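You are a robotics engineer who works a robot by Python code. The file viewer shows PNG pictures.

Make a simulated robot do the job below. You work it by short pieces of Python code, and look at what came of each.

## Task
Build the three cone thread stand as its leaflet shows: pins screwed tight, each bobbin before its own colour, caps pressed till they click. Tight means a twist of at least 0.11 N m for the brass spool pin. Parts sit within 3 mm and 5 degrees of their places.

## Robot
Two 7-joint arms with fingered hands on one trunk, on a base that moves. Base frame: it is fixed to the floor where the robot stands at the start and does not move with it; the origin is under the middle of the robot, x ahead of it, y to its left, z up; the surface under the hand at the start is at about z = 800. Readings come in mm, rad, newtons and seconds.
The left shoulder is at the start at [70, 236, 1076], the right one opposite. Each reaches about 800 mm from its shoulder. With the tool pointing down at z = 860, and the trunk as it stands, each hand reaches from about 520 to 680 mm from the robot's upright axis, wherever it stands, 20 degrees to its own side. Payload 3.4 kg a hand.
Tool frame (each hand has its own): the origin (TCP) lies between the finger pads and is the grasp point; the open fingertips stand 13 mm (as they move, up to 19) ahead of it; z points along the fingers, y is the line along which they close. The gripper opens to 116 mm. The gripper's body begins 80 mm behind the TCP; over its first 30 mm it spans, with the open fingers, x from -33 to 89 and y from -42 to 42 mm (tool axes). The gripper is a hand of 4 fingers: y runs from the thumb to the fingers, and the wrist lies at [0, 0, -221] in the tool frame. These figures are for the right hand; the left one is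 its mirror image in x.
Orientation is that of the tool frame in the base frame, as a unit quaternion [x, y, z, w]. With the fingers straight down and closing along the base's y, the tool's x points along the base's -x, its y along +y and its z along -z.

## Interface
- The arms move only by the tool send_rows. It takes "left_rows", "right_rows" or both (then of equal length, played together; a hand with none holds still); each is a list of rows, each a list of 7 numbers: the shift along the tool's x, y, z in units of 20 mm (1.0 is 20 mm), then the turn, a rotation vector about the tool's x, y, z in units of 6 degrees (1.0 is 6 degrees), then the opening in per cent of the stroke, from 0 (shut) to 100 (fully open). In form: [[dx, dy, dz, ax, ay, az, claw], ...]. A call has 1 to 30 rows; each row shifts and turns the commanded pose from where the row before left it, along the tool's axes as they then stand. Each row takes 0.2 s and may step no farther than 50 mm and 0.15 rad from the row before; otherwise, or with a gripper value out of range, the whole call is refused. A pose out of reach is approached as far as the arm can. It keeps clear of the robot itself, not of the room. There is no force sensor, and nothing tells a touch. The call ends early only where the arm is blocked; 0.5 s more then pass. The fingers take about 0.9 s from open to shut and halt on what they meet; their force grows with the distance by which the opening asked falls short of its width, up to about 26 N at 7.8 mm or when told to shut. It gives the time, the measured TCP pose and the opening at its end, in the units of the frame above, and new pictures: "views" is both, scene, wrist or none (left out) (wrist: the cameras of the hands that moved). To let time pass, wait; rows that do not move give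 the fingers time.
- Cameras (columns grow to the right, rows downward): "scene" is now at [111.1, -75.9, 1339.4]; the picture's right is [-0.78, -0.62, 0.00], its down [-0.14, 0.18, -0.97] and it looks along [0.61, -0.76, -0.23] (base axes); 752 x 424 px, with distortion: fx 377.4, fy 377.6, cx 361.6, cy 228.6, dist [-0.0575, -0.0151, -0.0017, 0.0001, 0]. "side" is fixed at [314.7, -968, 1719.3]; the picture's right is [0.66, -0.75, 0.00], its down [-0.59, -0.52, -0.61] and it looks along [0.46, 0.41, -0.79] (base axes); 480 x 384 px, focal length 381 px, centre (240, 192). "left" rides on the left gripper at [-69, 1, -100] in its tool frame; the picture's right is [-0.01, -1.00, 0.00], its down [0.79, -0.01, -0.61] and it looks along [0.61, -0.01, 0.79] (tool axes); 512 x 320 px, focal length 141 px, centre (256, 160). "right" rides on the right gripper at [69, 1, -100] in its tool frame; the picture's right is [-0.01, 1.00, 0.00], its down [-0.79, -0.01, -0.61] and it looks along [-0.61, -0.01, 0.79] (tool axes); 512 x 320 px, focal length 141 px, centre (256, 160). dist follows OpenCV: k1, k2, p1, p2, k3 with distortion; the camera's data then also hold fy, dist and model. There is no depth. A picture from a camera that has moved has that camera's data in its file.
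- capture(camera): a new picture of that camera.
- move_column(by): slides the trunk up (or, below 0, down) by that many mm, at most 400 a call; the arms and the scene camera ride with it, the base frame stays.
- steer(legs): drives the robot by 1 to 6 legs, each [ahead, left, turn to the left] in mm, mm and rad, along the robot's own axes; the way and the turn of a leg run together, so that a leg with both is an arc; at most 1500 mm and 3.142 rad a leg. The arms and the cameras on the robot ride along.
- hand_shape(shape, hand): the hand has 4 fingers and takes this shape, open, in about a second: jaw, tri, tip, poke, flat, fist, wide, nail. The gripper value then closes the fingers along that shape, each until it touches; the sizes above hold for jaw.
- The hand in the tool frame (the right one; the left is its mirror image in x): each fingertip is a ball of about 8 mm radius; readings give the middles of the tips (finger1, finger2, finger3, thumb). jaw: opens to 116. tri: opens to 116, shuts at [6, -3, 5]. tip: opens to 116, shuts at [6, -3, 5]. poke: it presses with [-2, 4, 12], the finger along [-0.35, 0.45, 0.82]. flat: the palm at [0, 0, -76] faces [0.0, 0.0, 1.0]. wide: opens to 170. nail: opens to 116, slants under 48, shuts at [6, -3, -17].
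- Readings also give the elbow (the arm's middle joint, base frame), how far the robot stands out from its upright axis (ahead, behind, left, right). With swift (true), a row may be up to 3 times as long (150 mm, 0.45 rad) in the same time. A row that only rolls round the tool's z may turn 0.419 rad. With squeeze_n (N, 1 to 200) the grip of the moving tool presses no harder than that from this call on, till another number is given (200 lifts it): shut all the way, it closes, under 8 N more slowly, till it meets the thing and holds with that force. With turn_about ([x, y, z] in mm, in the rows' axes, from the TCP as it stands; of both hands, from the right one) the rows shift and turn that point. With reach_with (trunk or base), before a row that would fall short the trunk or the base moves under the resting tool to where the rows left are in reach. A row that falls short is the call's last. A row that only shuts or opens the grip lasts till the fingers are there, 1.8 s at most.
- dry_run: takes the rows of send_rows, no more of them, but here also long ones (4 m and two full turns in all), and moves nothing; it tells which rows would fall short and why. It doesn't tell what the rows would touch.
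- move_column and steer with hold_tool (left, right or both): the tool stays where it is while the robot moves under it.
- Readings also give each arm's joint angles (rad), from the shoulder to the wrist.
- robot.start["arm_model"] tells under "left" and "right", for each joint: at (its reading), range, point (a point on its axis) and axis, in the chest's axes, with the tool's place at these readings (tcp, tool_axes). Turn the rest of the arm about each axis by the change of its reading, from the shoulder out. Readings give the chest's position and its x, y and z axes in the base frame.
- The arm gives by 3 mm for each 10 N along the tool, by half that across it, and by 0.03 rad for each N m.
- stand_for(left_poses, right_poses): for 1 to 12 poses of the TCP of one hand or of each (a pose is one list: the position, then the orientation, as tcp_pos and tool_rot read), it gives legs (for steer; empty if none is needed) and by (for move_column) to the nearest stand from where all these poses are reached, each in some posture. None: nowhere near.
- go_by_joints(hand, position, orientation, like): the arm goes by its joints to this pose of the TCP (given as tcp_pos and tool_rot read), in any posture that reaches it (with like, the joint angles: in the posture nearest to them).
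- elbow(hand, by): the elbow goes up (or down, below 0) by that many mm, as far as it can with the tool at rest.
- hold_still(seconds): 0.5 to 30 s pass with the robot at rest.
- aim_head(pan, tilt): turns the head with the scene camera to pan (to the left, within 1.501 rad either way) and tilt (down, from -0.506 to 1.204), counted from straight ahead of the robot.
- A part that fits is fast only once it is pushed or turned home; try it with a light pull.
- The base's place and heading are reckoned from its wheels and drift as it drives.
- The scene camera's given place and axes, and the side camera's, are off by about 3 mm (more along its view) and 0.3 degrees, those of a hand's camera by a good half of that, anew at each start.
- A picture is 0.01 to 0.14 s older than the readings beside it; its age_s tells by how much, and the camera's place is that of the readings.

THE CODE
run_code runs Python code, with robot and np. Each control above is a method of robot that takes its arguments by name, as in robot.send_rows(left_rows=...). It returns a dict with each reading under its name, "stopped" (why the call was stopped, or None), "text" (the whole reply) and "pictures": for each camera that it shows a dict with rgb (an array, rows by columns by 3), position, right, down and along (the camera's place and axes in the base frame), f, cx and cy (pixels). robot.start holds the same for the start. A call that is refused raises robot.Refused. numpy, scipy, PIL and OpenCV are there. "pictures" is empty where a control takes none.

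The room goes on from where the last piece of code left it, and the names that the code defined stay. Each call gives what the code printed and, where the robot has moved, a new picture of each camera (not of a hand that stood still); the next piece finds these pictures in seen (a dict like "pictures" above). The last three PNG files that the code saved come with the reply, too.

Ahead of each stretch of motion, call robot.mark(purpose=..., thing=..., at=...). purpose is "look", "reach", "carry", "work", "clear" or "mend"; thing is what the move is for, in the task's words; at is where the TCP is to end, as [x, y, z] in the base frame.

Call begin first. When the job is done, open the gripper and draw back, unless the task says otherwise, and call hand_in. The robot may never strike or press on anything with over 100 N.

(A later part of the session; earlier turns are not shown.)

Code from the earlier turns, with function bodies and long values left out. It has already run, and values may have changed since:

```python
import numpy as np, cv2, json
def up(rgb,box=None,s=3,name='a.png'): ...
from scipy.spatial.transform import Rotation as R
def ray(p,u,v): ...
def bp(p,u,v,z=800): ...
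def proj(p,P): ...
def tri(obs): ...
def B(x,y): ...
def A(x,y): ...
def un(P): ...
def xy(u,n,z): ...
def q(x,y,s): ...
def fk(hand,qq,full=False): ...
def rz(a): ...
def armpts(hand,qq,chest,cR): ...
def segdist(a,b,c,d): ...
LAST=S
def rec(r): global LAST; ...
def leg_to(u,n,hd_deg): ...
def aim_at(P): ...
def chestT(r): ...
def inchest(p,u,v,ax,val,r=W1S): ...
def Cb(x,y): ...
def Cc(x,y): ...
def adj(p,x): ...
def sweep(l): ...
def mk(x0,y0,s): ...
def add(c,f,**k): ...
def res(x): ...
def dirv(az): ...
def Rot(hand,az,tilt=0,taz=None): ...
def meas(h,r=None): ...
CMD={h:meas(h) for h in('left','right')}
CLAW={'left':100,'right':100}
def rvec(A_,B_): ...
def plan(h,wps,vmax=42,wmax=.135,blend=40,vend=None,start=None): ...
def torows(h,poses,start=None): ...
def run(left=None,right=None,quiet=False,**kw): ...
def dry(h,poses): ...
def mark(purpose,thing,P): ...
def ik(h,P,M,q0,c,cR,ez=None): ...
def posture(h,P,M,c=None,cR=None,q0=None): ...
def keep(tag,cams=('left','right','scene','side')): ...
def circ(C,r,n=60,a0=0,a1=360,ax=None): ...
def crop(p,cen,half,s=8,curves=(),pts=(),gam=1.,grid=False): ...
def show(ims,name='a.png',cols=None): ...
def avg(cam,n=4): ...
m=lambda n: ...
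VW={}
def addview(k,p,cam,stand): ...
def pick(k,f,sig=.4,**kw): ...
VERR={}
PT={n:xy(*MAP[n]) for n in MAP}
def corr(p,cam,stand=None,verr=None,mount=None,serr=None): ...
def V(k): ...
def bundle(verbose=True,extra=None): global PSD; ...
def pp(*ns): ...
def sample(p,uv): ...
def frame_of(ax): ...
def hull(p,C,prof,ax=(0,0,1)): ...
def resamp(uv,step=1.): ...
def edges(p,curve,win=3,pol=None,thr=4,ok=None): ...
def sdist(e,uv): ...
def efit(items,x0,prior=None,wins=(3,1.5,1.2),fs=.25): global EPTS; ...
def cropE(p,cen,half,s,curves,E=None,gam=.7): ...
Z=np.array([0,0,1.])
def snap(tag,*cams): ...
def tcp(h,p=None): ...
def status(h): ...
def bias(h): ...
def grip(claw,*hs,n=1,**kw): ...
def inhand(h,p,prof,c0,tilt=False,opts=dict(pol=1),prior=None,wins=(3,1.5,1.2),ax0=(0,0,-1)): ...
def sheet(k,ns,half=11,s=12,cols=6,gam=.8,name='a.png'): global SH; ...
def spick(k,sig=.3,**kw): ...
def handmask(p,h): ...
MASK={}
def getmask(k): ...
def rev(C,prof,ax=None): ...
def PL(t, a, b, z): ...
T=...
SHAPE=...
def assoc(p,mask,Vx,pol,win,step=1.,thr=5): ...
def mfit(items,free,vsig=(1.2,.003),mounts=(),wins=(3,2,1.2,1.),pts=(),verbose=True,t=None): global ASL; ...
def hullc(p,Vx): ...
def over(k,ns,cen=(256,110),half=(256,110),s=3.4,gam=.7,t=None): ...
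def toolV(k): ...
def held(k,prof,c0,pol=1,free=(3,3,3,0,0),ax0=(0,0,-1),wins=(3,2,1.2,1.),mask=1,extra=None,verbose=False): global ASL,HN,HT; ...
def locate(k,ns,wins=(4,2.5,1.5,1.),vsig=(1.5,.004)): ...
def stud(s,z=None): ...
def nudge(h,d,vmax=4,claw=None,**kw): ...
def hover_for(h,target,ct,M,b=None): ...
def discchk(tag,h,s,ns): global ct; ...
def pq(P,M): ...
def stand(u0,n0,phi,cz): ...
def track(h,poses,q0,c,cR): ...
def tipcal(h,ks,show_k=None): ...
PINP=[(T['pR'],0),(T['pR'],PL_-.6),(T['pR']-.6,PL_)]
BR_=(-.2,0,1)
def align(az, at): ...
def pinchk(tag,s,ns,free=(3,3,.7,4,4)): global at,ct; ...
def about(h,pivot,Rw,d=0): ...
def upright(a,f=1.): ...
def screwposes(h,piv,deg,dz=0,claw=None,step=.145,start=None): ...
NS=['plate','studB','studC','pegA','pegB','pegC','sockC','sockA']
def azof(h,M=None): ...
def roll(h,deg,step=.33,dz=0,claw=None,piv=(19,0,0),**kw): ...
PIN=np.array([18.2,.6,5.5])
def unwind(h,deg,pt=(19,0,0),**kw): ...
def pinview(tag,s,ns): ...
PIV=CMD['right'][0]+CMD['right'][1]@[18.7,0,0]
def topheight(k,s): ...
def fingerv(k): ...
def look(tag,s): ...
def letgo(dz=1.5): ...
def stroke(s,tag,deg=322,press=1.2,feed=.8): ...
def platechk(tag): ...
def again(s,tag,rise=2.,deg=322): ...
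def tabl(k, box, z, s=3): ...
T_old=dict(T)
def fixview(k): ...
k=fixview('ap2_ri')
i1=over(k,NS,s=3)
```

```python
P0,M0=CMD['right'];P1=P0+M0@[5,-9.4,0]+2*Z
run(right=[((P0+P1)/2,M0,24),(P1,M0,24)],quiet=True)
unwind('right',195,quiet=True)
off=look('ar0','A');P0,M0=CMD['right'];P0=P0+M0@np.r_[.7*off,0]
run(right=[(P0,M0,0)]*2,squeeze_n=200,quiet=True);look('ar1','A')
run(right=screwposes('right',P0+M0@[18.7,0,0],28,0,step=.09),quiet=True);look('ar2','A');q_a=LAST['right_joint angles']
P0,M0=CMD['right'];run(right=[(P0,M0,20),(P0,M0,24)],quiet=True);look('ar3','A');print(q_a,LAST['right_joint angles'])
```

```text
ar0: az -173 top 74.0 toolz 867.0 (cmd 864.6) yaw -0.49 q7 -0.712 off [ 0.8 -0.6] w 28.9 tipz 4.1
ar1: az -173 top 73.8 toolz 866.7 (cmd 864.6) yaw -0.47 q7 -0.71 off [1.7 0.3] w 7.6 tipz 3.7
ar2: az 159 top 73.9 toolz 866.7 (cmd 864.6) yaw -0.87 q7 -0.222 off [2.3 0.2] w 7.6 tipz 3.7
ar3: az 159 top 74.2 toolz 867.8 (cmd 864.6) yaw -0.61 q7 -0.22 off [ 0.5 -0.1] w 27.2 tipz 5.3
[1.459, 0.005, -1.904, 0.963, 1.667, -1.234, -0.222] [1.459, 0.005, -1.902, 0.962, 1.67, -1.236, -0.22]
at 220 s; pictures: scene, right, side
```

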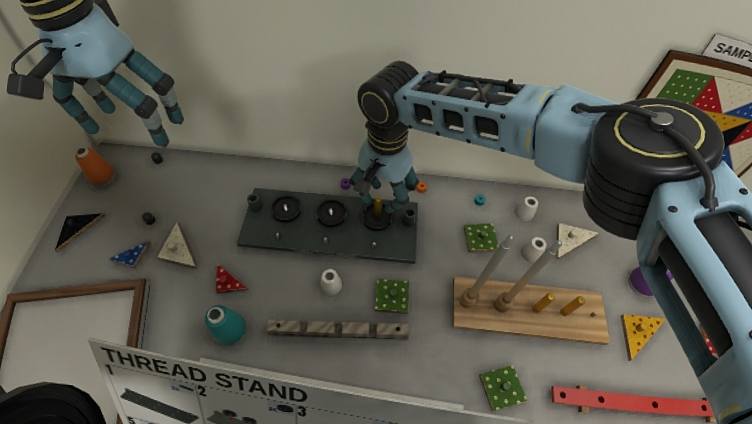

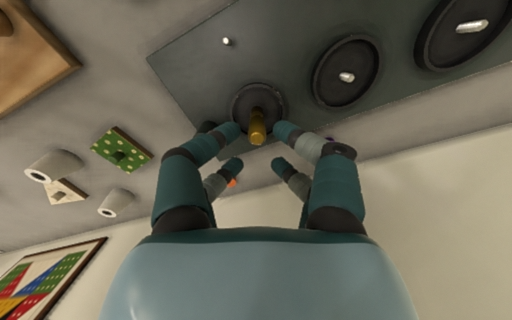

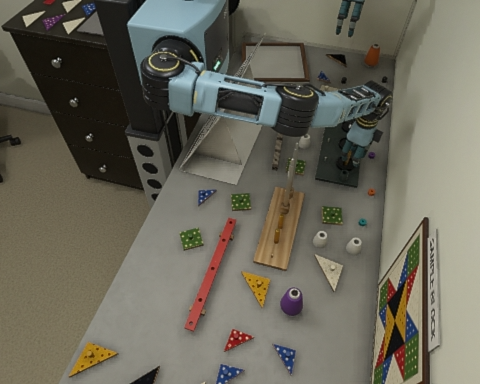

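```python
def reach_pin(s,via):
    M=Rot('right',140);tg=xy(T['p'+s+'u'],T['p'+s+'n'],T['pz1']-13);G=tg-M@PIN+xy(-.5,-1.2,-1.2)
    mark('reach','brass spool pin',G)
    ps=plan('right',via+[(G+50*Z,M,24),(G+26*Z,None,23)],blend=35,vmax=38);t_=dry('right',ps).split('\n')[0];print(t_)
    if 'every' not in t_: return
    run(right=ps);return tg
def settle_pin(tag,tg,ns):
    snap(tag,'right');mfit({tag+'_ri':ns},{},vsig=(1.5,.003),verbose=False);P,M=toolV(tag+'_ri');d=tg-(P+M@PIN);print('pin from pinch',M.T@d);return d
tg=reach_pin('2',[(CMD['right'][0]+60*Z,None,24),(xy(420,1092,925),Rot('right',160))])
d=settle_pin('as',tg,['pin1','pin2'])
G=CMD['right'][0]+d;run(right=plan('right',[(G+14*Z,None,21),(G,None,20)],vmax=10,blend=3))
d=settle_pin('at',tg,['pin1','pin2'])
show([over('at_ri',['pin1','pin2'],cen=(285,100),half=(110,90),s=4)],'c.png')
```

```text
every row is in reach
right tcp [398.8 971.3 891.3] err [-1.6  1.8  2.8] rot err [-0.03, 0.02, -0.9] w 27.4 elbow [ 218.9  753.1 1220.8] q [1.69, 1.39, -2.09, 2.12, 1.37, -1.22, -0.09] chest 1228.0
pin from pinch [ 0.9  0.6 28.7]
right tcp [401.9 971.9 861.9] err [0.4 2.8 2.1] rot err [0.08, 0.1, -0.92] w 24.8 elbow [ 220.2  763.5 1218.8] q [1.62, 1.34, -2.12, 2.07, 1.33, -1.13, -0.06] chest 1228.0
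pin from pinch [-0.  -1.4 -0.6]
at 226 s; pictures: scene, right, side, c.png
```

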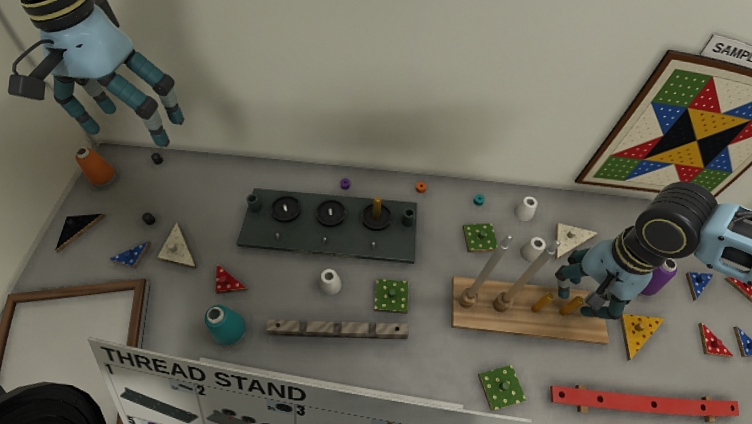

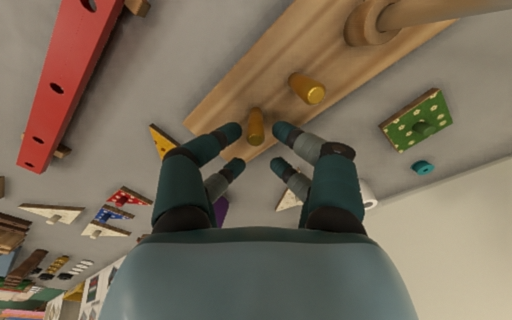

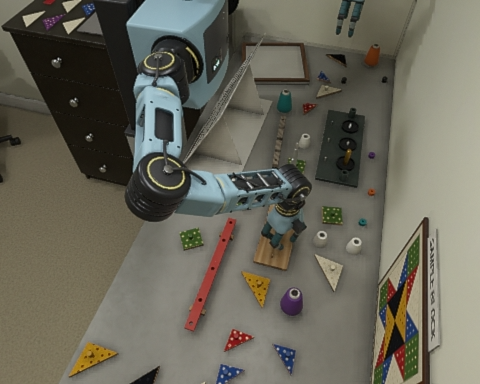

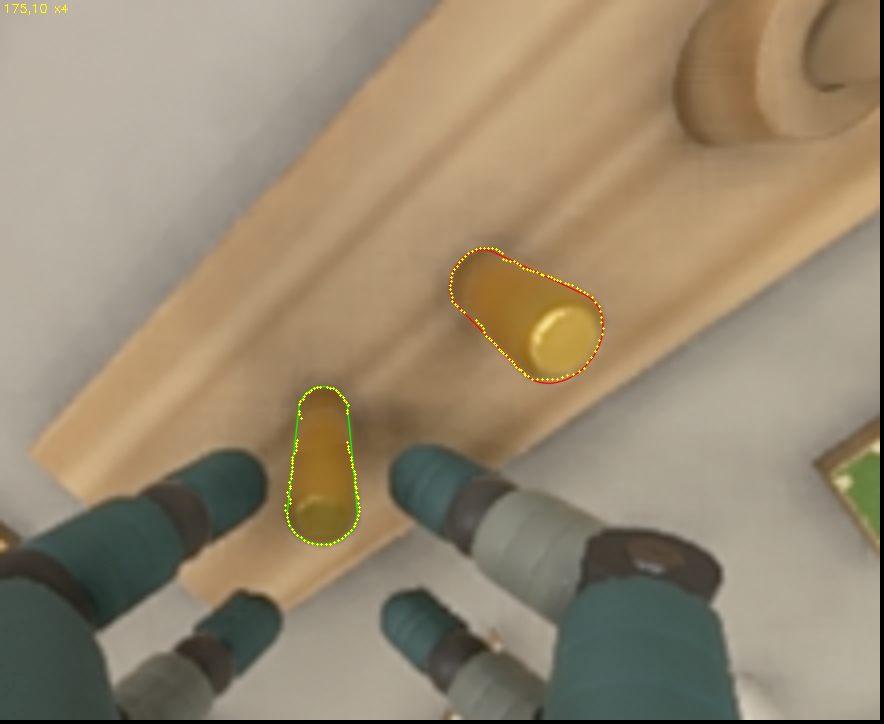

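```python
print(LAST['robot x, y, heading'],np.round(LAST['chest axes'],4).tolist())
nudge('right',d*[.8,.8,0],vmax=2,claw=18,quiet=True)
grip(0,'right',squeeze_n=18)
mark('carry','brass spool pin onto the left stud',stud('C',70))
nudge('right',28*Z,vmax=8)
snap('au','right')
ct=np.array([18.2,0,51.]);C,a,ct,at=held('au_ri',PINP,ct,pol=BR_,free=(3,3,1,5,5),mask=0,wins=(2.5,1.5,1.2));print(ct,np.degrees(at[:2]))
show([cropE(V('au_ri'),(256,130),(36,36),10,[hullc(V('au_ri'),SHAPE['held'][0](HT))],ASL[0][2],.8)],'c.png')
def legs_to(targets):
    x,y,h=LAST['robot x, y, heading'];out=[];poses=[]
    for u_,n_,phi in targets:
        Tg=xy(u_,n_,0);d_=rz(-h)@(Tg-np.array([x,y,0]));th=np.radians(-65.2+phi)-h
        Vm=lambda th:np.eye(2) if abs(th)<1e-4 else np.array([[np.sin(th)/th,-(1-np.cos(th))/th],[(1-np.cos(th))/th,np.sin(th)/th]])
        a_=np.linalg.solve(Vm(th),d_[:2]);out.append([float(a_[0]),float(a_[1]),float(th)])
        for s in np.linspace(0,1,9)[1:]: poses.append((np.array([x,y,0])+rz(h)@np.r_[Vm(th*s)@(a_*s),0],h+th*s))
        x,y,h=Tg[0],Tg[1],h+th
    return out,poses
def report(poses,pts={}):
    x,y,h=LAST['robot x, y, heading'];c0=np.array([x,y,0])
    for c_,h_ in [(c0,h)]+poses:
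        Rr=rz(h_);base=np.array([un(c_+Rr@np.array([cx+105*np.cos(a),cy+105*np.sin(a),0])) for cx in(130,-145) for cy in(120,-120) for a in np.linspace(0,6.28,48)]+[un(c_+Rr@np.array([t,225,0])) for t in np.linspace(-145,130,20)])
        dres=np.min(np.hypot(np.maximum(958-base[:,0],0),np.maximum(base[:,1]-534,0)));col=max(un(c_+Rr@np.array([-57,yy,0]))[1] for yy in(100,-100))
        print(un(c_)[:2],round(np.degrees(h_)+65.2),'dresser',round(dres),'column n',round(col),'base n',round(base[:,1].max()),{k:un(c_+rz(h_-h)@(v-c0)).round().tolist() for k,v in pts.items()})
L,ps=legs_to([(680,560,6),(648,490,52)]);print(L)
report(ps,dict(rt=xy(400,1075,915),lt=CMD['left'][0],le=np.array(LAST['left_elbow'])))
```

```text
[892.2, -239.5, -1.103] [[0.4535, -0.8913, -0.0021], [0.8913, 0.4535, 0.0], [0.0009, -0.0019, 1.0]]
right tcp [399.7 972.9 861.1] err [-0.9  4.4  1.2] rot err [-0.14, 0.04, -0.86] w 6.9 elbow [ 221.9  763.4 1218.5] q [1.62, 1.34, -2.12, 2.08, 1.33, -1.13, -0.07] chest 1228.0
right tcp [400.6 972.6 890.2] err [0.1 4.1 2.4] rot err [-0.11, -0.09, -0.91] w 7.5 elbow [ 218.2  754.7 1222.4] q [1.67, 1.39, -2.07, 2.12, 1.37, -1.22, -0.09] chest 1228.0
[16.3 -0.5 51.6] [0.6 1.8]
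[[-33.63328149797693, -27.185590478173232, 0.06976508281935678], [-78.83764355863919, 6.111667008032042, 0.8028514559173916]]
[709.5 591.6] 2 dresser 26 column n 538 base n 831 {'rt': [400.0, 1075.0, 915.0], 'lt': [1040.0, 1010.0, 1110.0], 'le': [1199.0, 752.0, 1284.0]}
[705.9 587.6] 3 dresser 29 column n 535 base n 828 {'rt': [401.0, 1074.0, 915.0], 'lt': [1040.0, 1003.0, 1110.0], 'le': [1197.0, 743.0, 1284.0]}
[702.3 583.5] 3 dresser 33 column n 532 base n 825 {'rt': [401.0, 1072.0, 915.0], 'lt': [1040.0, 996.0, 1110.0], 'le': [1195.0, 735.0, 1284.0]}
[698.7 579.5] 4 dresser 37 column n 529 base n 821 {'rt': [402.0, 1071.0, 915.0], 'lt': [1040.0, 989.0, 1110.0], 'le': [1192.0, 727.0, 1284.0]}
[695.  575.6] 4 dresser 41 column n 526 base n 818 {'rt': [403.0, 1069.0, 915.0], 'lt': [1040.0, 982.0, 1110.0], 'le': [1190.0, 718.0, 1284.0]}
[691.3 571.6] 5 dresser 44 column n 523 base n 815 {'rt': [403.0, 1068.0, 915.0], 'lt': [1040.0, 975.0, 1110.0], 'le': [1187.0, 710.0, 1283.0]}
[687.6 567.7] 5 dresser 48 column n 520 base n 813 {'rt': [404.0, 1067.0, 915.0], 'lt': [1040.0, 968.0, 1110.0], 'le': [1185.0, 702.0, 1284.0]}
[683.8 563.8] 6 dresser 51 column n 517 base n 810 {'rt': [404.0, 1065.0, 915.0], 'lt': [1039.0, 961.0, 1110.0], 'le': [1182.0, 694.0, 1284.0]}
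[680. 560.] 6 dresser 54 column n 514 base n 807 {'rt': [405.0, 1064.0, 915.0], 'lt': [1039.0, 954.0, 1110.0], 'le': [1179.0, 685.0, 1284.0]}
[679.2 550.1] 12 dresser 51 column n 515 base n 807 {'rt': [456.0, 1079.0, 915.0], 'lt': [1076.0, 907.0, 1110.0], 'le': [1189.0, 625.0, 1284.0]}
[677.5 540.4] 17 dresser 45 column n 516 base n 805 {'rt': [508.0, 1089.0, 915.0], 'lt': [1108.0, 855.0, 1110.0], 'le': [1192.0, 564.0, 1283.0]}
[674.8 530.9] 23 dresser 34 column n 518 base n 803 {'rt': [562.0, 1094.0, 915.0], 'lt': [1134.0, 801.0, 1110.0], 'le': [1189.0, 503.0, 1284.0]}
[671.1 521.7] 29 dresser 22 column n 520 base n 799 {'rt': [615.0, 1093.0, 915.0], 'lt': [1156.0, 744.0, 1110.0], 'le': [1180.0, 442.0, 1283.0]}
[666.6 513. ] 35 dresser 16 column n 523 base n 793 {'rt': [668.0, 1087.0, 915.0], 'lt': [1171.0, 686.0, 1110.0], 'le': [1165.0, 383.0, 1283.0]}
[661.2 504.7] 40 dresser 16 column n 526 base n 786 {'rt': [720.0, 1076.0, 915.0], 'lt': [1180.0, 626.0, 1110.0], 'le': [1144.0, 325.0, 1284.0]}
[654.9 497. ] 46 dresser 21 column n 530 base n 779 {'rt': [771.0, 1059.0, 915.0], 'lt': [1184.0, 566.0, 1110.0], 'le': [1117.0, 270.0, 1284.0]}
[648. 490.] 52 dresser 29 column n 534 base n 770 {'rt': [819.0, 1038.0, 915.0], 'lt': [1181.0, 506.0, 1110.0], 'le': [1085.0, 218.0, 1284.0]}
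at 230 s; pictures: scene, right, side, c.png
```

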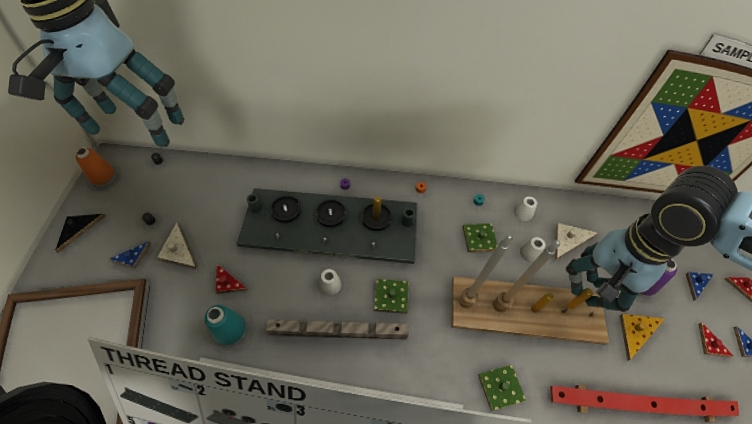

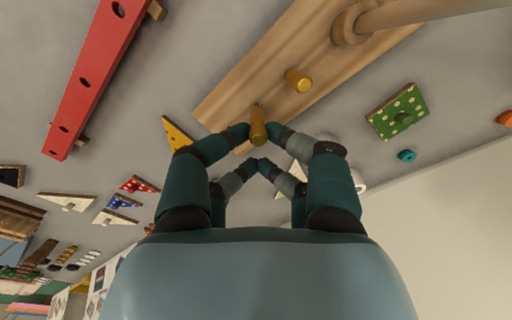

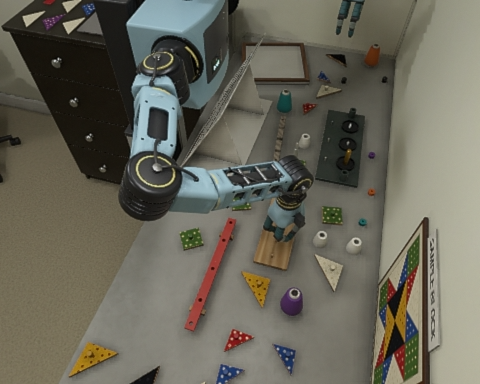

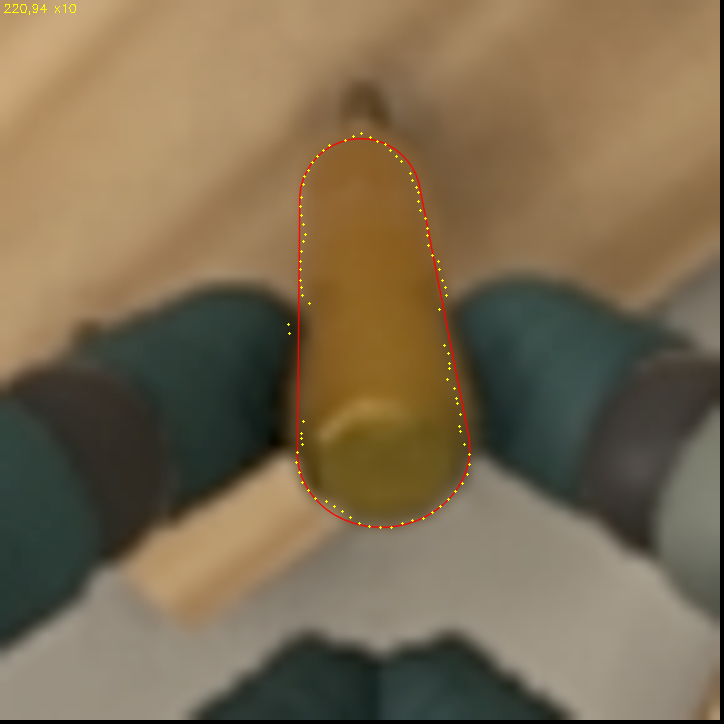

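```python
def reanchor(h):
    P,M=tcp(h);P2,M2=meas(h);CMD[h]=((P+P2)/2-.8*Z,M)
P_,M_=CMD['right'];CMD['right']=(P_+xy(-.3,2.5,1.),M_@rz(np.radians(-.85)))
L,ps=legs_to([(662,562,10),(641,481,57.5)]);print(L)
report(ps[1::2],dict(rt=xy(405,1095,938)))
ok=True
run(right=plan('right',[(xy(398,985,935),None),(xy(405,1095,938),Rot('right',185))],blend=25,vmax=32))
def drive(L):
    x0,y0,h0=LAST['robot x, y, heading'];c0=np.array([x0,y0,0]);r=rec(robot.steer(legs=L));x1,y1,h1=r['robot x, y, heading'];c1=np.array([x1,y1,0]);Rr=rz(h1-h0)
    for h in CMD: CMD[h]=(c1+Rr@(CMD[h][0]-c0),Rr@CMD[h][1]);status(h)
    print(un(c1),np.degrees(h1)+65.2);return r
r=drive(L)
r=aim_at(xy(640,1040,815))
```

```text
[[-34.47543056030829, -44.136246335682564, 0.13957825289913006], [-81.3250083941649, 28.34510660372753, 0.8290313946973065]]
[709.5 591.6] 2 dresser 26 column n 538 base n 831 {'rt': [405.0, 1095.0, 938.0]}
[698.  583.6] 4 dresser 38 column n 534 base n 826 {'rt': [411.0, 1097.0, 938.0]}
[686.2 576. ] 6 dresser 50 column n 530 base n 823 {'rt': [418.0, 1099.0, 938.0]}
[674.2 568.8] 8 dresser 61 column n 526 base n 819 {'rt': [424.0, 1101.0, 938.0]}
[662. 562.] 10 dresser 72 column n 523 base n 816 {'rt': [431.0, 1103.0, 938.0]}
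[663.2 540.5] 22 dresser 51 column n 525 base n 811 {'rt': [548.0, 1117.0, 938.0]}
[660.  519.3] 34 dresser 24 column n 527 base n 799 {'rt': [666.0, 1108.0, 938.0]}
[652.5 499.2] 46 dresser 24 column n 531 base n 781 {'rt': [779.0, 1074.0, 938.0]}
[641. 481.] 58 dresser 38 column n 535 base n 757 {'rt': [883.0, 1017.0, 938.0]}
right tcp [ 404.2 1097.5  938.1] err [-0.8  2.5  0.1] rot err [-0.07, -0.14, 0.13] w 7.5 elbow [ 263.4  836.4 1245.9] q [1.74, 1.04, -1.99, 1.64, 1.64, -1.29, -1.05] chest 1227.4
left tcp [1177.7  440.9 1111.8] err [6.1 7.  1.8] rot err [0.1, 0.03, 0.61] w 79.4 elbow [1052.7  166.7 1281.2] q [2.12, 1.21, -1.87, 1.89, -1.32, 1.71, 2.12] chest 1227.0
right tcp [ 889.6 1017.3  939. ] err [0.5 8.3 1. ] rot err [0.02, -0.21, 0.62] w 7.4 elbow [ 592.6  988.6 1242.5] q [1.74, 1.04, -1.99, 1.64, 1.64, -1.29, -1.04] chest 1227.0
[640.1 476.    0. ] 58.20991489940396
at 238 s; pictures: scene, right, left, side
```

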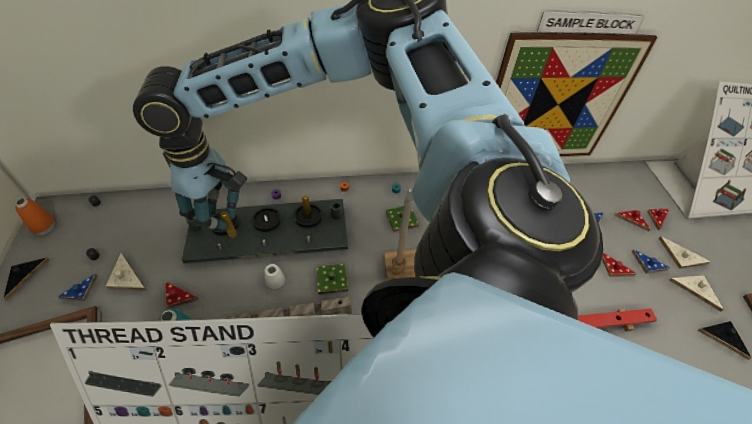

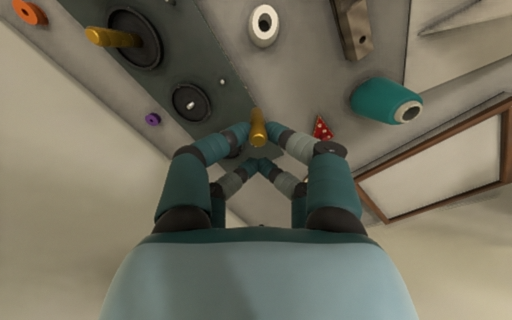

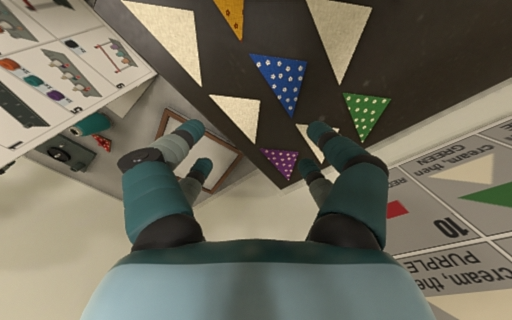

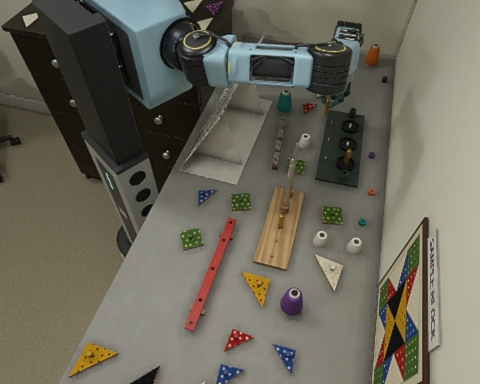

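```python
for h in CMD: reanchor(h)
STAND='s3'
snap('av','right','scene')
for i,s in enumerate('ABC'): T['t'+s]=74.3
SHAPE['spinA']=(lambda t:rev(PL(t,-t['sp'],0,0),[(t['pR'],16),(t['pR'],t['tA']-1.2),(t['pR']-.9,t['tA'])]),(-1,0,1))
def register(items,pts=(),wins=(9,6,4,2.5,1.5,1.),**kw):
    global PT
    a=dict(T);mfit(items,dict(pu=15,pn=15,pyaw=3),wins=wins,pts=pts,**kw)
    w=np.radians(T['pyaw']-a['pyaw']);Rw=np.array([[np.cos(w),-np.sin(w)],[np.sin(w),np.cos(w)]]);f=lambda p:Rw@(np.array(p)-[a['pu'],a['pn']])+[T['pu'],T['pn']]
    return f
def shiftmap(f):
    for k in list(T):
        if k[-1]=='u' and k[:-1]+'n' in T and k[:-1] in MOVABLE: T[k],T[k[:-1]+'n']=f([T[k],T[k[:-1]+'n']])
    for n in PT: q_=un(PT[n]);PT[n]=xy(*f(q_[:2]),q_[2])
MOVABLE=['p1','p2','p3','w3','h1','h2','h3']
T_s2=dict(T)
show([over('av_ri',['plate','studB','pegA','pegB','spinA','rimA','rimB'],cen=(200,90),half=(150,90),s=4),over('av_sc',['plate','studB','pegA','pegB','spinA','rimA','rimB'],cen=(270,230),half=(100,50),s=6)],'c.png',1)
```

```text
at 238 s; pictures: c.png
```

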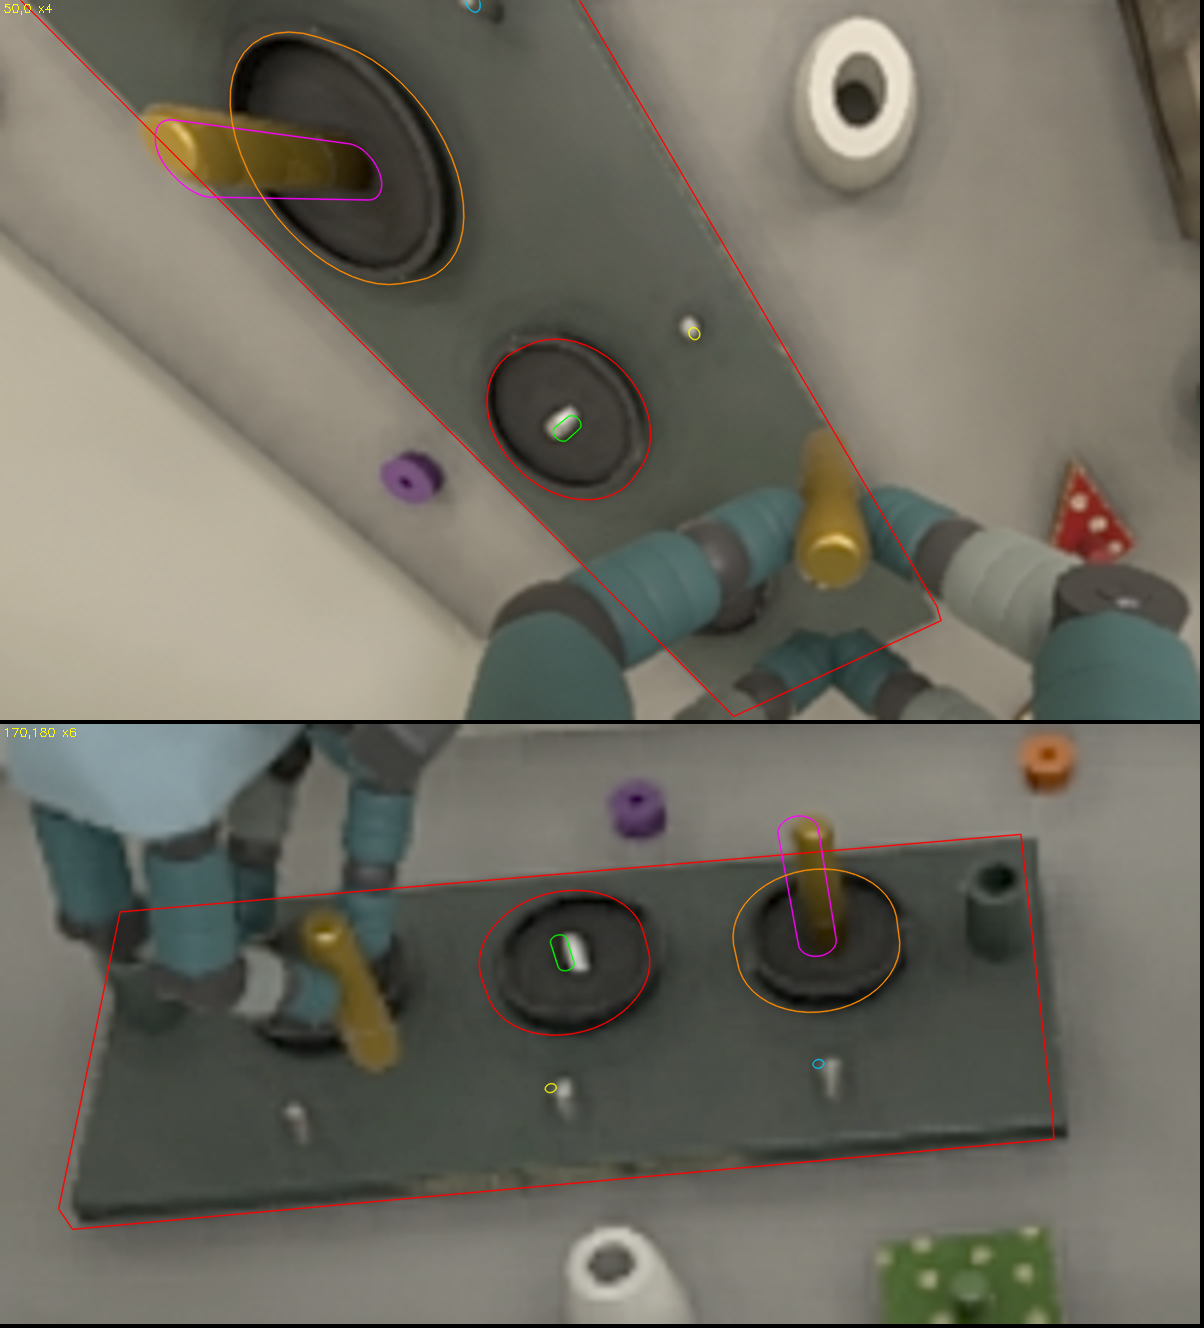

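```python
f=register({'av_ri':['plate','studB','pegA','pegB','spinA','rimA','rimB'],'av_sc':['plate','studB','spinA','rimB']},wins=(4,3,2,1.2,1),vsig=(1.,.003));shiftmap(f)
PINP=[(5.4,0),(6.6,1.3),(6.6,57.4),(5.6,58.7)]
Tn=dict(T);T.update(T_old)
for k in('ab_ri','ac_ri','ad_ri'):
    C_,a_,c_,t_=held(k,PINP,[17,0,51.3],pol=(-1,0,1),free=(3,3,1,4,4),mask=0,wins=(2,1.5,1.2));P,M=toolV(k);print(k,c_,M.T@(stud('A')-C_))
T.update(Tn)
C,a,ct,at=held('av_ri',PINP,[17.2,-.5,51.6],pol=(-1,0,1),free=(3,3,.7,4,4),mask=0,wins=(2,1.5,1.2));print(ct,np.degrees(at[:2]))
i1=cropE(V('av_ri'),(256,128),(30,32),10,[hullc(V('av_ri'),SHAPE['held'][0](HT))],ASL[0][2],.8)
P,M=toolV('av_ri');b=CMD['right'][0]-P
M=align(322,at);G=stud('C')+10*Z-M@ct+b
ps=plan('right',[(G*[1,1,0]+915*Z,M),(G,None)],blend=15,vmax=25);t_=dry('right',ps).split('\n')[0];print(t_)
run(right=ps)
NS=['plate','studB','pegA','pegB','pegC','sockC','sockA','spinA']
C=pinchk('aw','C',NS)
```

```text
med 0.295 n 552 pu=831.87±1.03 pn=1099.06±0.93 pyaw=-1.37±0.15
  verr av_ri [-0.3 -0.3  0.9] [-0.09, 0.2, -0.02]
  verr av_sc [ 0.4  0.3 -0.6] [-0.05, -0.01, 0.08]
ab_ri [17.3 -0.3 51.3] [ 0.5  1.  -7.5]
ac_ri [16.3  0.  51. ] [  1.    0.3 -10.8]
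ad_ri [15.7 -0.1 51.3] [  1.4   0.4 -11.5]
[17.1  0.1 51.6] [-0.3  1. ]
every row is in reach
right tcp [ 931.7 1086.5  889.9] err [0.5 2.3 0.9] rot err [0.05, 0.27, 0.12] w 7.4 elbow [ 657.9  973.  1206.2] q [1.52, 0.78, -1.89, 1.06, 1.72, -1.25, -2.78] chest 1226.1
 locate aw_ri [-1.1 -1.1 -0.1] [0.08, 0.08, 0.12] {'plate': 107, 'studB': 27, 'pegA': 17, 'pegB': 11}
pin [ 919.2 1097.4  838.4] [16.7  0.3 51.5] [-0.2  0.4] world tilt [0.5 0.3] to go [ 0.4 -0.5 -8.7]
at 242 s; pictures: scene, right, side, b.png, a.png
```

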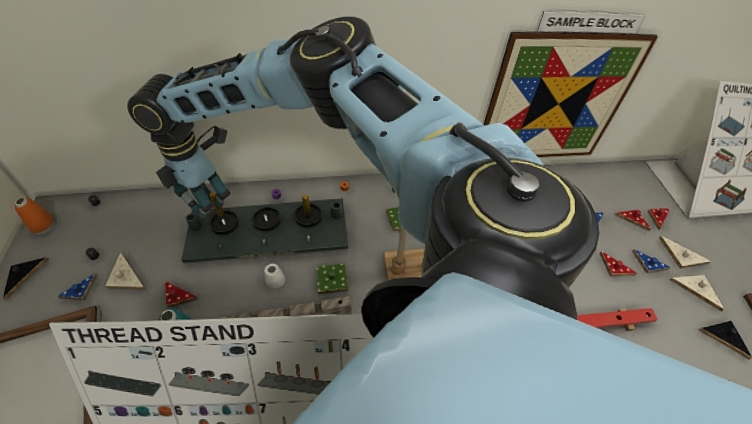

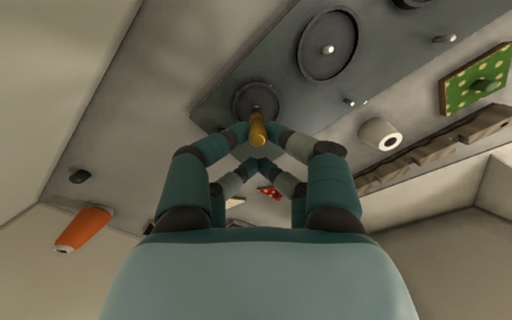

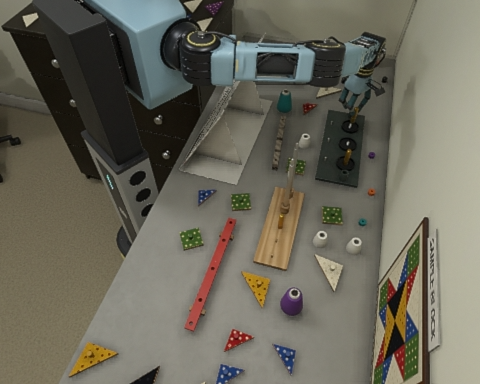

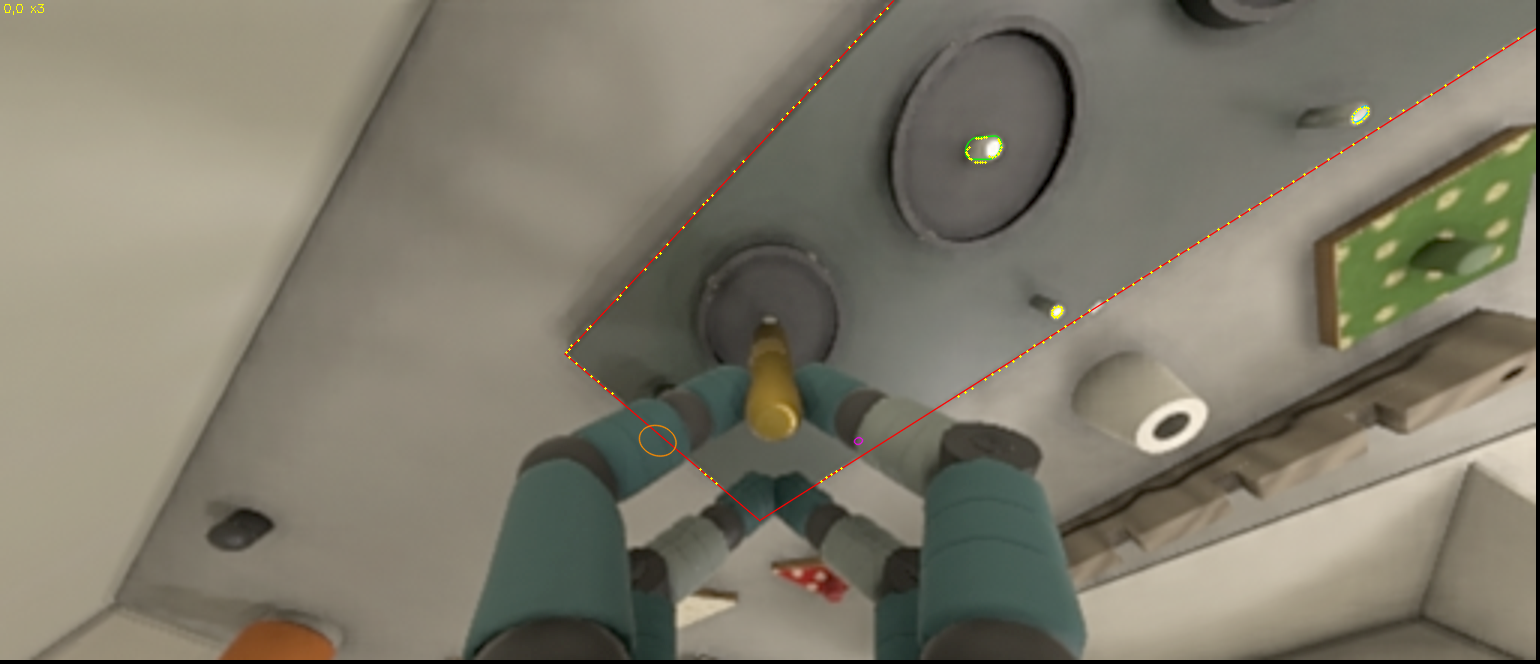

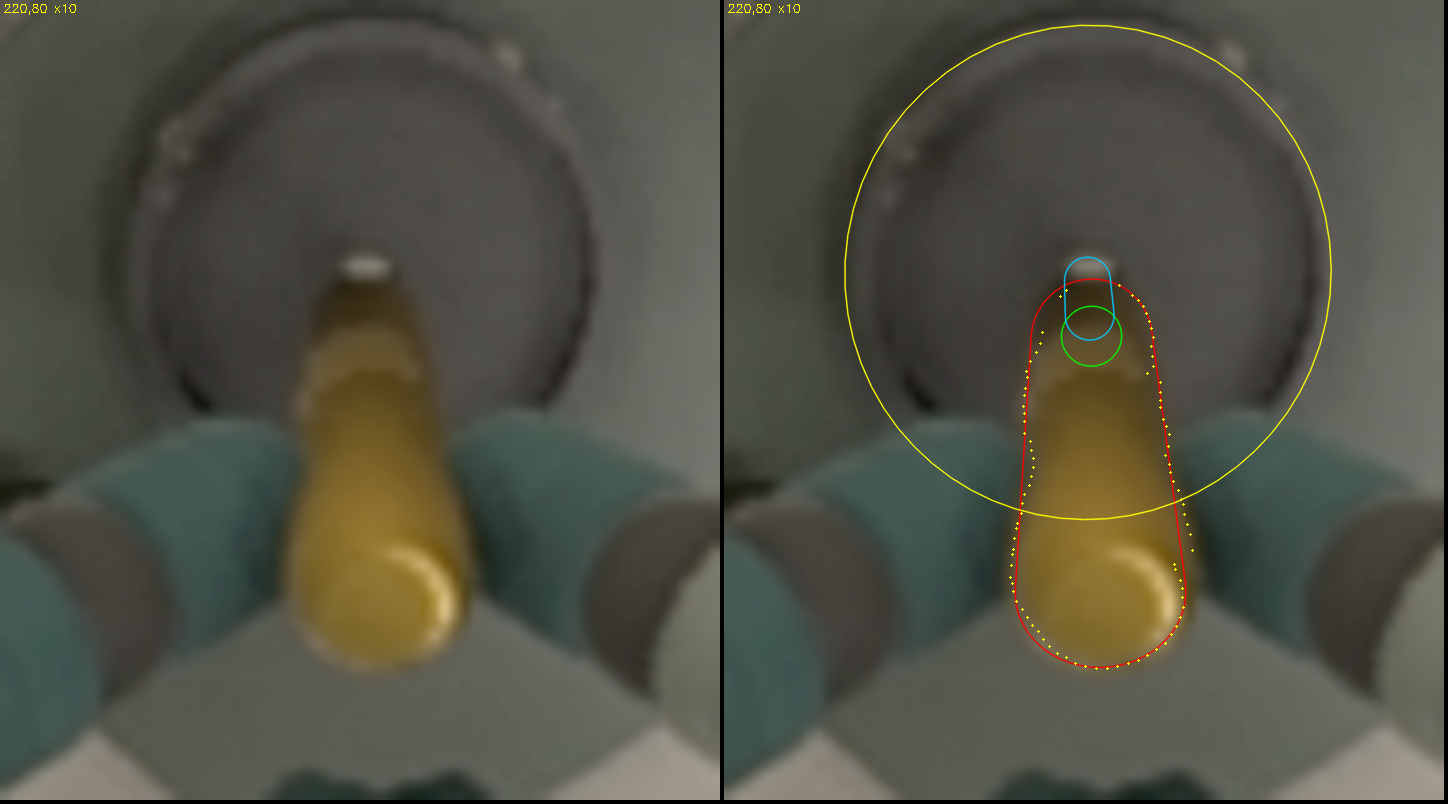

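```python
def pin_on(s,tag,corr_xy):
    global PIV
    P,M=toolV(tag+'_ri');dz=C[2]-stud(s)[2];p0=CMD['right'][0]+corr_xy;zfree=P[2]-CMD['right'][0][2]
    ps=plan('right',[(p0-(dz-4)*Z,None),(p0-(dz+2.5)*Z,None)],vmax=2.5,blend=.5)
    PIV=p0+CMD['right'][1]@np.array([18.2,.3,0])
    ps+=screwposes('right',PIV,50,-4.5,step=.1,start=ps[-1][:2])
    run(right=ps,quiet=True);look(tag+'b',s);print('free z offset was',zfree.round(1),'pin foot would be',(toolV(tag+'b_ri')[0][2]-P[2]+dz).round(1))
P,M=toolV('aw_ri');pin_on('C','aw',M@[-1.3,-.1,0])
show([crop(V('awb_ri'),(257,125),(36,36),8,gam=.55,curves=[circ(stud('C',73.7),T['pR']-.3),circ(stud('C',15.4),T['pR'])])],'c.png')
```

```text
awb: az -88 top 83.6 toolz 874.6 (cmd 873.4) yaw -0.31 q7 -1.993 off [-0.  -0.9] w 7.4 tipz 3.6
free z offset was 0.8 pin foot would be -6.6
at 246 s; pictures: scene, right, side, c.png
```

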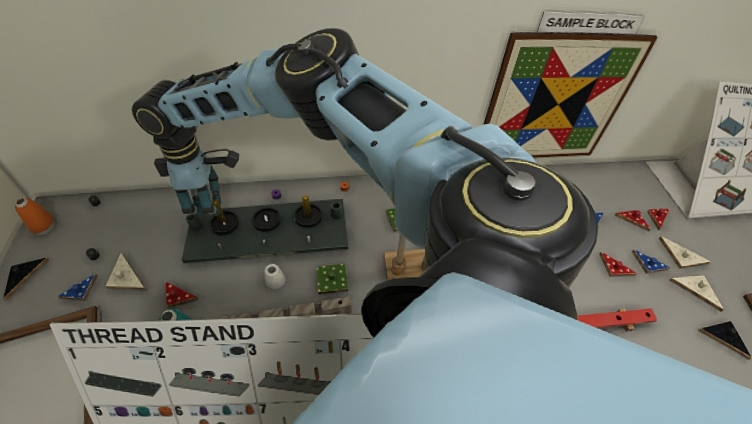

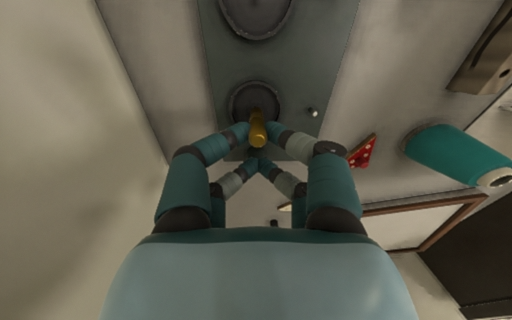

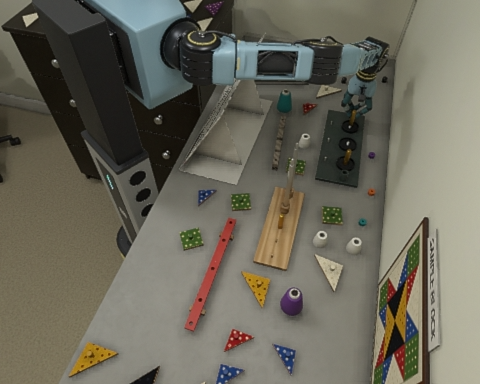

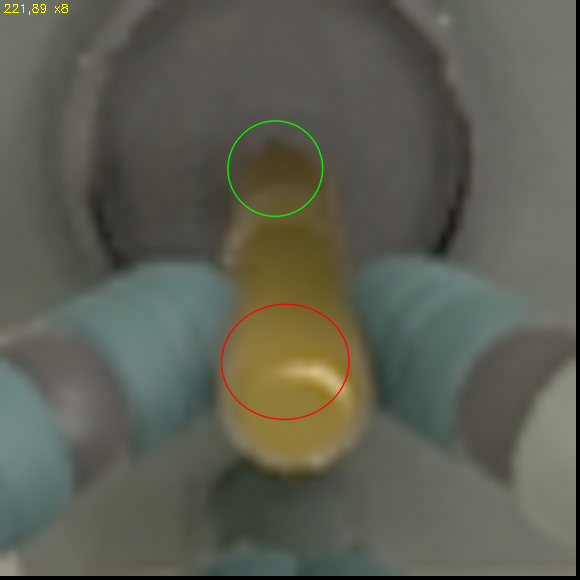

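```python
def first_stroke(s,tag,down,deg,dxy):
    global PIV
    d=CMD['right'][1]@np.r_[dxy,0]*[1,1,0];PIV=PIV+d
    ps=plan('right',[(CMD['right'][0]+d-down*Z,None)],vmax=2.5);ps+=screwposes('right',PIV,deg,-.7,start=ps[-1][:2])
    t_=dry('right',ps).split('\n')[0];print(t_);assert 'every' in t_
    run(right=ps,quiet=True);look(tag+'1',s)
    P0,M0=CMD['right'];run(right=[(P0+1*Z,M0,20),(P0+2*Z,M0,24)],quiet=True);off=look(tag+'2',s)
    # level the hand round the pin for the later strokes
    M1=Rot('right',azof('right'));pv=CMD['right'][0]+M0@(PIN+np.r_[off,0]);run(right=[(pv-M1@PIN,M1,24)],quiet=True)
first_stroke('C','ax',7.2,272,[0,-.7])
again('C','ay',1.);again('C','az',1.2)
```

```text
every row is in reach
ax1: az -0 top 78.0 toolz 867.7 (cmd 865.5) yaw -0.16 q7 2.859 off [ 0.4 -0.2] w 7.5 tipz 3.6
ax2: az -0 top 78.2 toolz 868.2 (cmd 867.5) yaw -0.16 q7 2.859 off [ 0.7 -0.6] w 26.4 tipz 4.8
ay0: az -38 top 77.1 toolz 870.7 (cmd 868.4) yaw -0.02 q7 -2.766 off [-0.8  0.3] w 26.4 tipz 4.8
ay1: az -0 top 77.1 toolz 867.9 (cmd 866.4) yaw -0.65 q7 2.855 off [-0.1  0.7] w 5.9 tipz 4.3
[[18.9, 12.1, 4.3], [-19.0, 5.0, 4.3], [-19.2, -4.4, 4.2], [18.0, -9.7, 3.4]]
ay2: az -0 top 77.2 toolz 868.7 (cmd 866.4) yaw -0.48 q7 2.859 off [0.5 0.3] w 28.0 tipz 3.9
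az0: az -38 top 76.4 toolz 870.8 (cmd 867.6) yaw -0.28 q7 -2.763 off [1.6 0.3] w 27.4 tipz 4.4
az1: az -0 top 76.0 toolz 868.9 (cmd 865.6) yaw -0.35 q7 2.862 off [0.5 0.2] w 6.9 tipz 3.4
[[18.6, 12.8, 3.4], [-18.5, 5.5, 4.4], [-18.9, -4.8, 4.1], [19.1, -11.4, 2.8]]
az2: az -0 top 76.0 toolz 870.2 (cmd 865.6) yaw -0.41 q7 2.859 off [-0.4  0.8] w 27.4 tipz 4.2
at 291 s; pictures: scene, right, side
```

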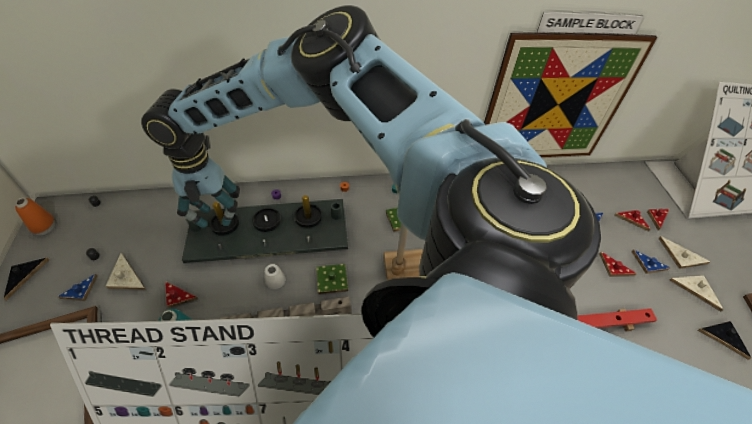

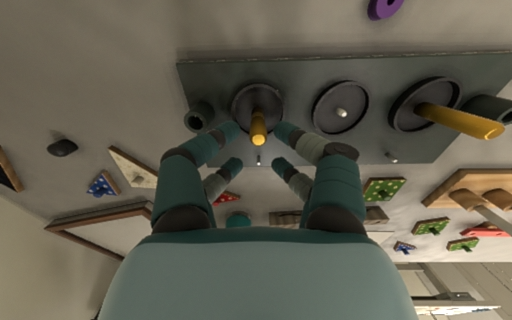

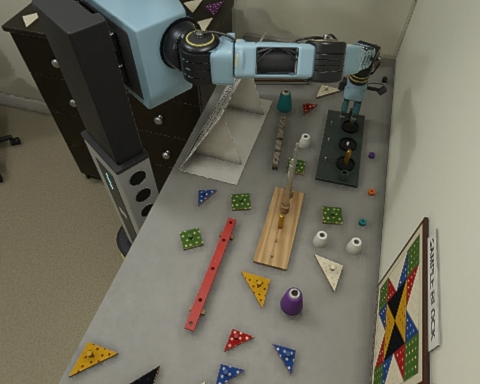

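```python
def torows(h,poses,start=None):
    p,M=start or CMD[h];rows=[]
    for P,Q,c in poses:
        d=np.round(M.T@(P-p)/20,2);a=np.round(np.degrees(rvec(M,Q))/6,2)
        rows.append([float(x) for x in np.r_[d,a,round(float(np.clip(c,0,100)),1)]]);p=p+M@d*20;M=M@R.from_rotvec(np.radians(a*6)).as_matrix()
    global ENDP;ENDP=(p,M)
    return rows
def run(left=None,right=None,quiet=False,**kw):
    PS={h:list(v) for h,v in(('left',left),('right',right)) if v};n=max(len(v) for v in PS.values())
    for h in PS: PS[h]+=[PS[h][-1]]*(n-len(PS[h]))
    k=int(np.ceil(n/30));cut=[round(i*n/k) for i in range(k+1)]
    for i,j in zip(cut,cut[1:]):
        a={};E={}
        for h in PS: a[h+'_rows']=torows(h,PS[h][i:j]);E[h]=ENDP
        r=rec(robot.send_rows(**a,**kw))
        for h in PS: CMD[h]=E[h];CLAW[h]=PS[h][j-1][2]
        if r.get('stopped'):
            for h in PS: status(h);CMD[h]=meas(h)
            return r
    if not quiet:
        for h in PS: status(h)
    return r
P,M=toolV('az2_ri');CMD['right']=(CMD['right'][0]+3.8*Z,CMD['right'][1]@rz(np.radians(-.3)))
again('C','ba',0.)
def look(tag,s):
    snap(tag,'right');k=tag+'_ri';mfit({k:NS},{},vsig=(1.5,.004),wins=(4,2.5,1.5,1.),verbose=False);P,M=toolV(k)
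    e=np.degrees(rvec(CMD['right'][1],M));off=(M.T@(stud(s,62)-P)-PIN)[:2];global YAW;YAW=e[2]
    print(f'{tag}: az {azof("right"):.0f} top {topheight(k,s)} toolz {P[2]:.1f} (cmd {CMD["right"][0][2]:.1f}) yaw {e[2]:.2f} q7 {LAST["right_joint angles"][6]} off {off} w {LAST["right_grip_width"]} verr {un(VERR[k][:3])} {np.degrees(VERR[k][5]):.2f}');return off
def last_stroke(s,tag,segs,rise=1.5,back=322):
    if back:
        piv=CMD['right'][0]+CMD['right'][1]@np.array([19.,0,0]);ps=screwposes('right',piv,-back,rise,step=.29);run(right=ps+[ps[-1]],swift=True,quiet=True)
    off=look(tag+'0',s);P0,M0=CMD['right'];P0=P0+M0@np.r_[.7*off,0]
    run(right=[(P0,M0,0)]*2,squeeze_n=200,quiet=True);piv=P0+M0@[18.7,0,0];o0=look(tag+'g',s);y0=YAW;tot=0
    for i,d_ in enumerate(segs):
        run(right=screwposes('right',piv,d_,-1. if i==0 else -.1),quiet=True);tot+=d_;o=look(f'{tag}s{i}',s)
        if abs(o[0])>2.2 or YAW<y0-.6: break
    y1=YAW;P0,M0=CMD['right'];run(right=[(P0,M0,20),(P0,M0,24)],quiet=True);look(tag+'r',s);print('turned',tot,'spring-back',round(YAW-y1,2));return tot
tot=last_stroke('C','bb',[110,50,50,50])
```

```text
ba0: az -38 top 75.7 toolz 870.1 (cmd 869.4) yaw -0.05 q7 -2.772 off [-0.2  0.4] w 27.4 tipz 4.2
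ba1: az 0 top 75.2 toolz 867.6 (cmd 867.4) yaw -0.25 q7 2.85 off [0.2 0.7] w 6.0 tipz 4.3
[[18.7, 12.4, 4.3], [-19.1, 5.0, 3.3], [-19.6, -5.2, 3.0], [17.7, -11.4, 3.8]]
ba2: az 0 top 75.3 toolz 868.0 (cmd 867.4) yaw -0.31 q7 2.848 off [-0.6  1.1] w 28.6 tipz 4.0
bb0: az -38 top 74.6 toolz 869.0 (cmd 868.8) yaw -0.07 q7 -2.775 off [ 0.5 -0. ] w 29.2 verr [-2.3 -1.   0.5] -0.05
bbg: az -38 top 74.7 toolz 869.3 (cmd 868.8) yaw -0.20 q7 -2.775 off [-0.5 -0.3] w 8.9 verr [-1.8 -1.   1.2] 0.18
bbs0: az -148 top 75.9 toolz 869.4 (cmd 867.8) yaw -0.44 q7 -1.005 off [-0.8 -0.1] w 8.5 verr [-1.7 -2.   1.4] 0.52
bbs1: az 162 top 74.5 toolz 867.7 (cmd 867.6) yaw -0.26 q7 -0.113 off [-1.4 -0.5] w 8.5 verr [-0.4 -1.1  0.4] 0.26
bbs2: az 112 top 74.8 toolz 868.3 (cmd 867.4) yaw -0.32 q7 0.813 off [-1.7 -0.2] w 8.5 verr [ 0.5 -2.2 -0.6] 0.13
bbs3: az 62 top 74.2 toolz 867.6 (cmd 867.2) yaw -0.31 q7 1.752 off [-1.5 -0.4] w 8.5 verr [-0.3 -0.5  1.3] 0.18
bbr: az 62 top 74.5 toolz 867.2 (cmd 867.2) yaw -0.18 q7 1.754 off [ 0.1 -1.1] w 27.7 verr [-0.8 -0.6  0.9] 0.21
turned 260 spring-back 0.12
at 327 s; pictures: scene, right, side
```

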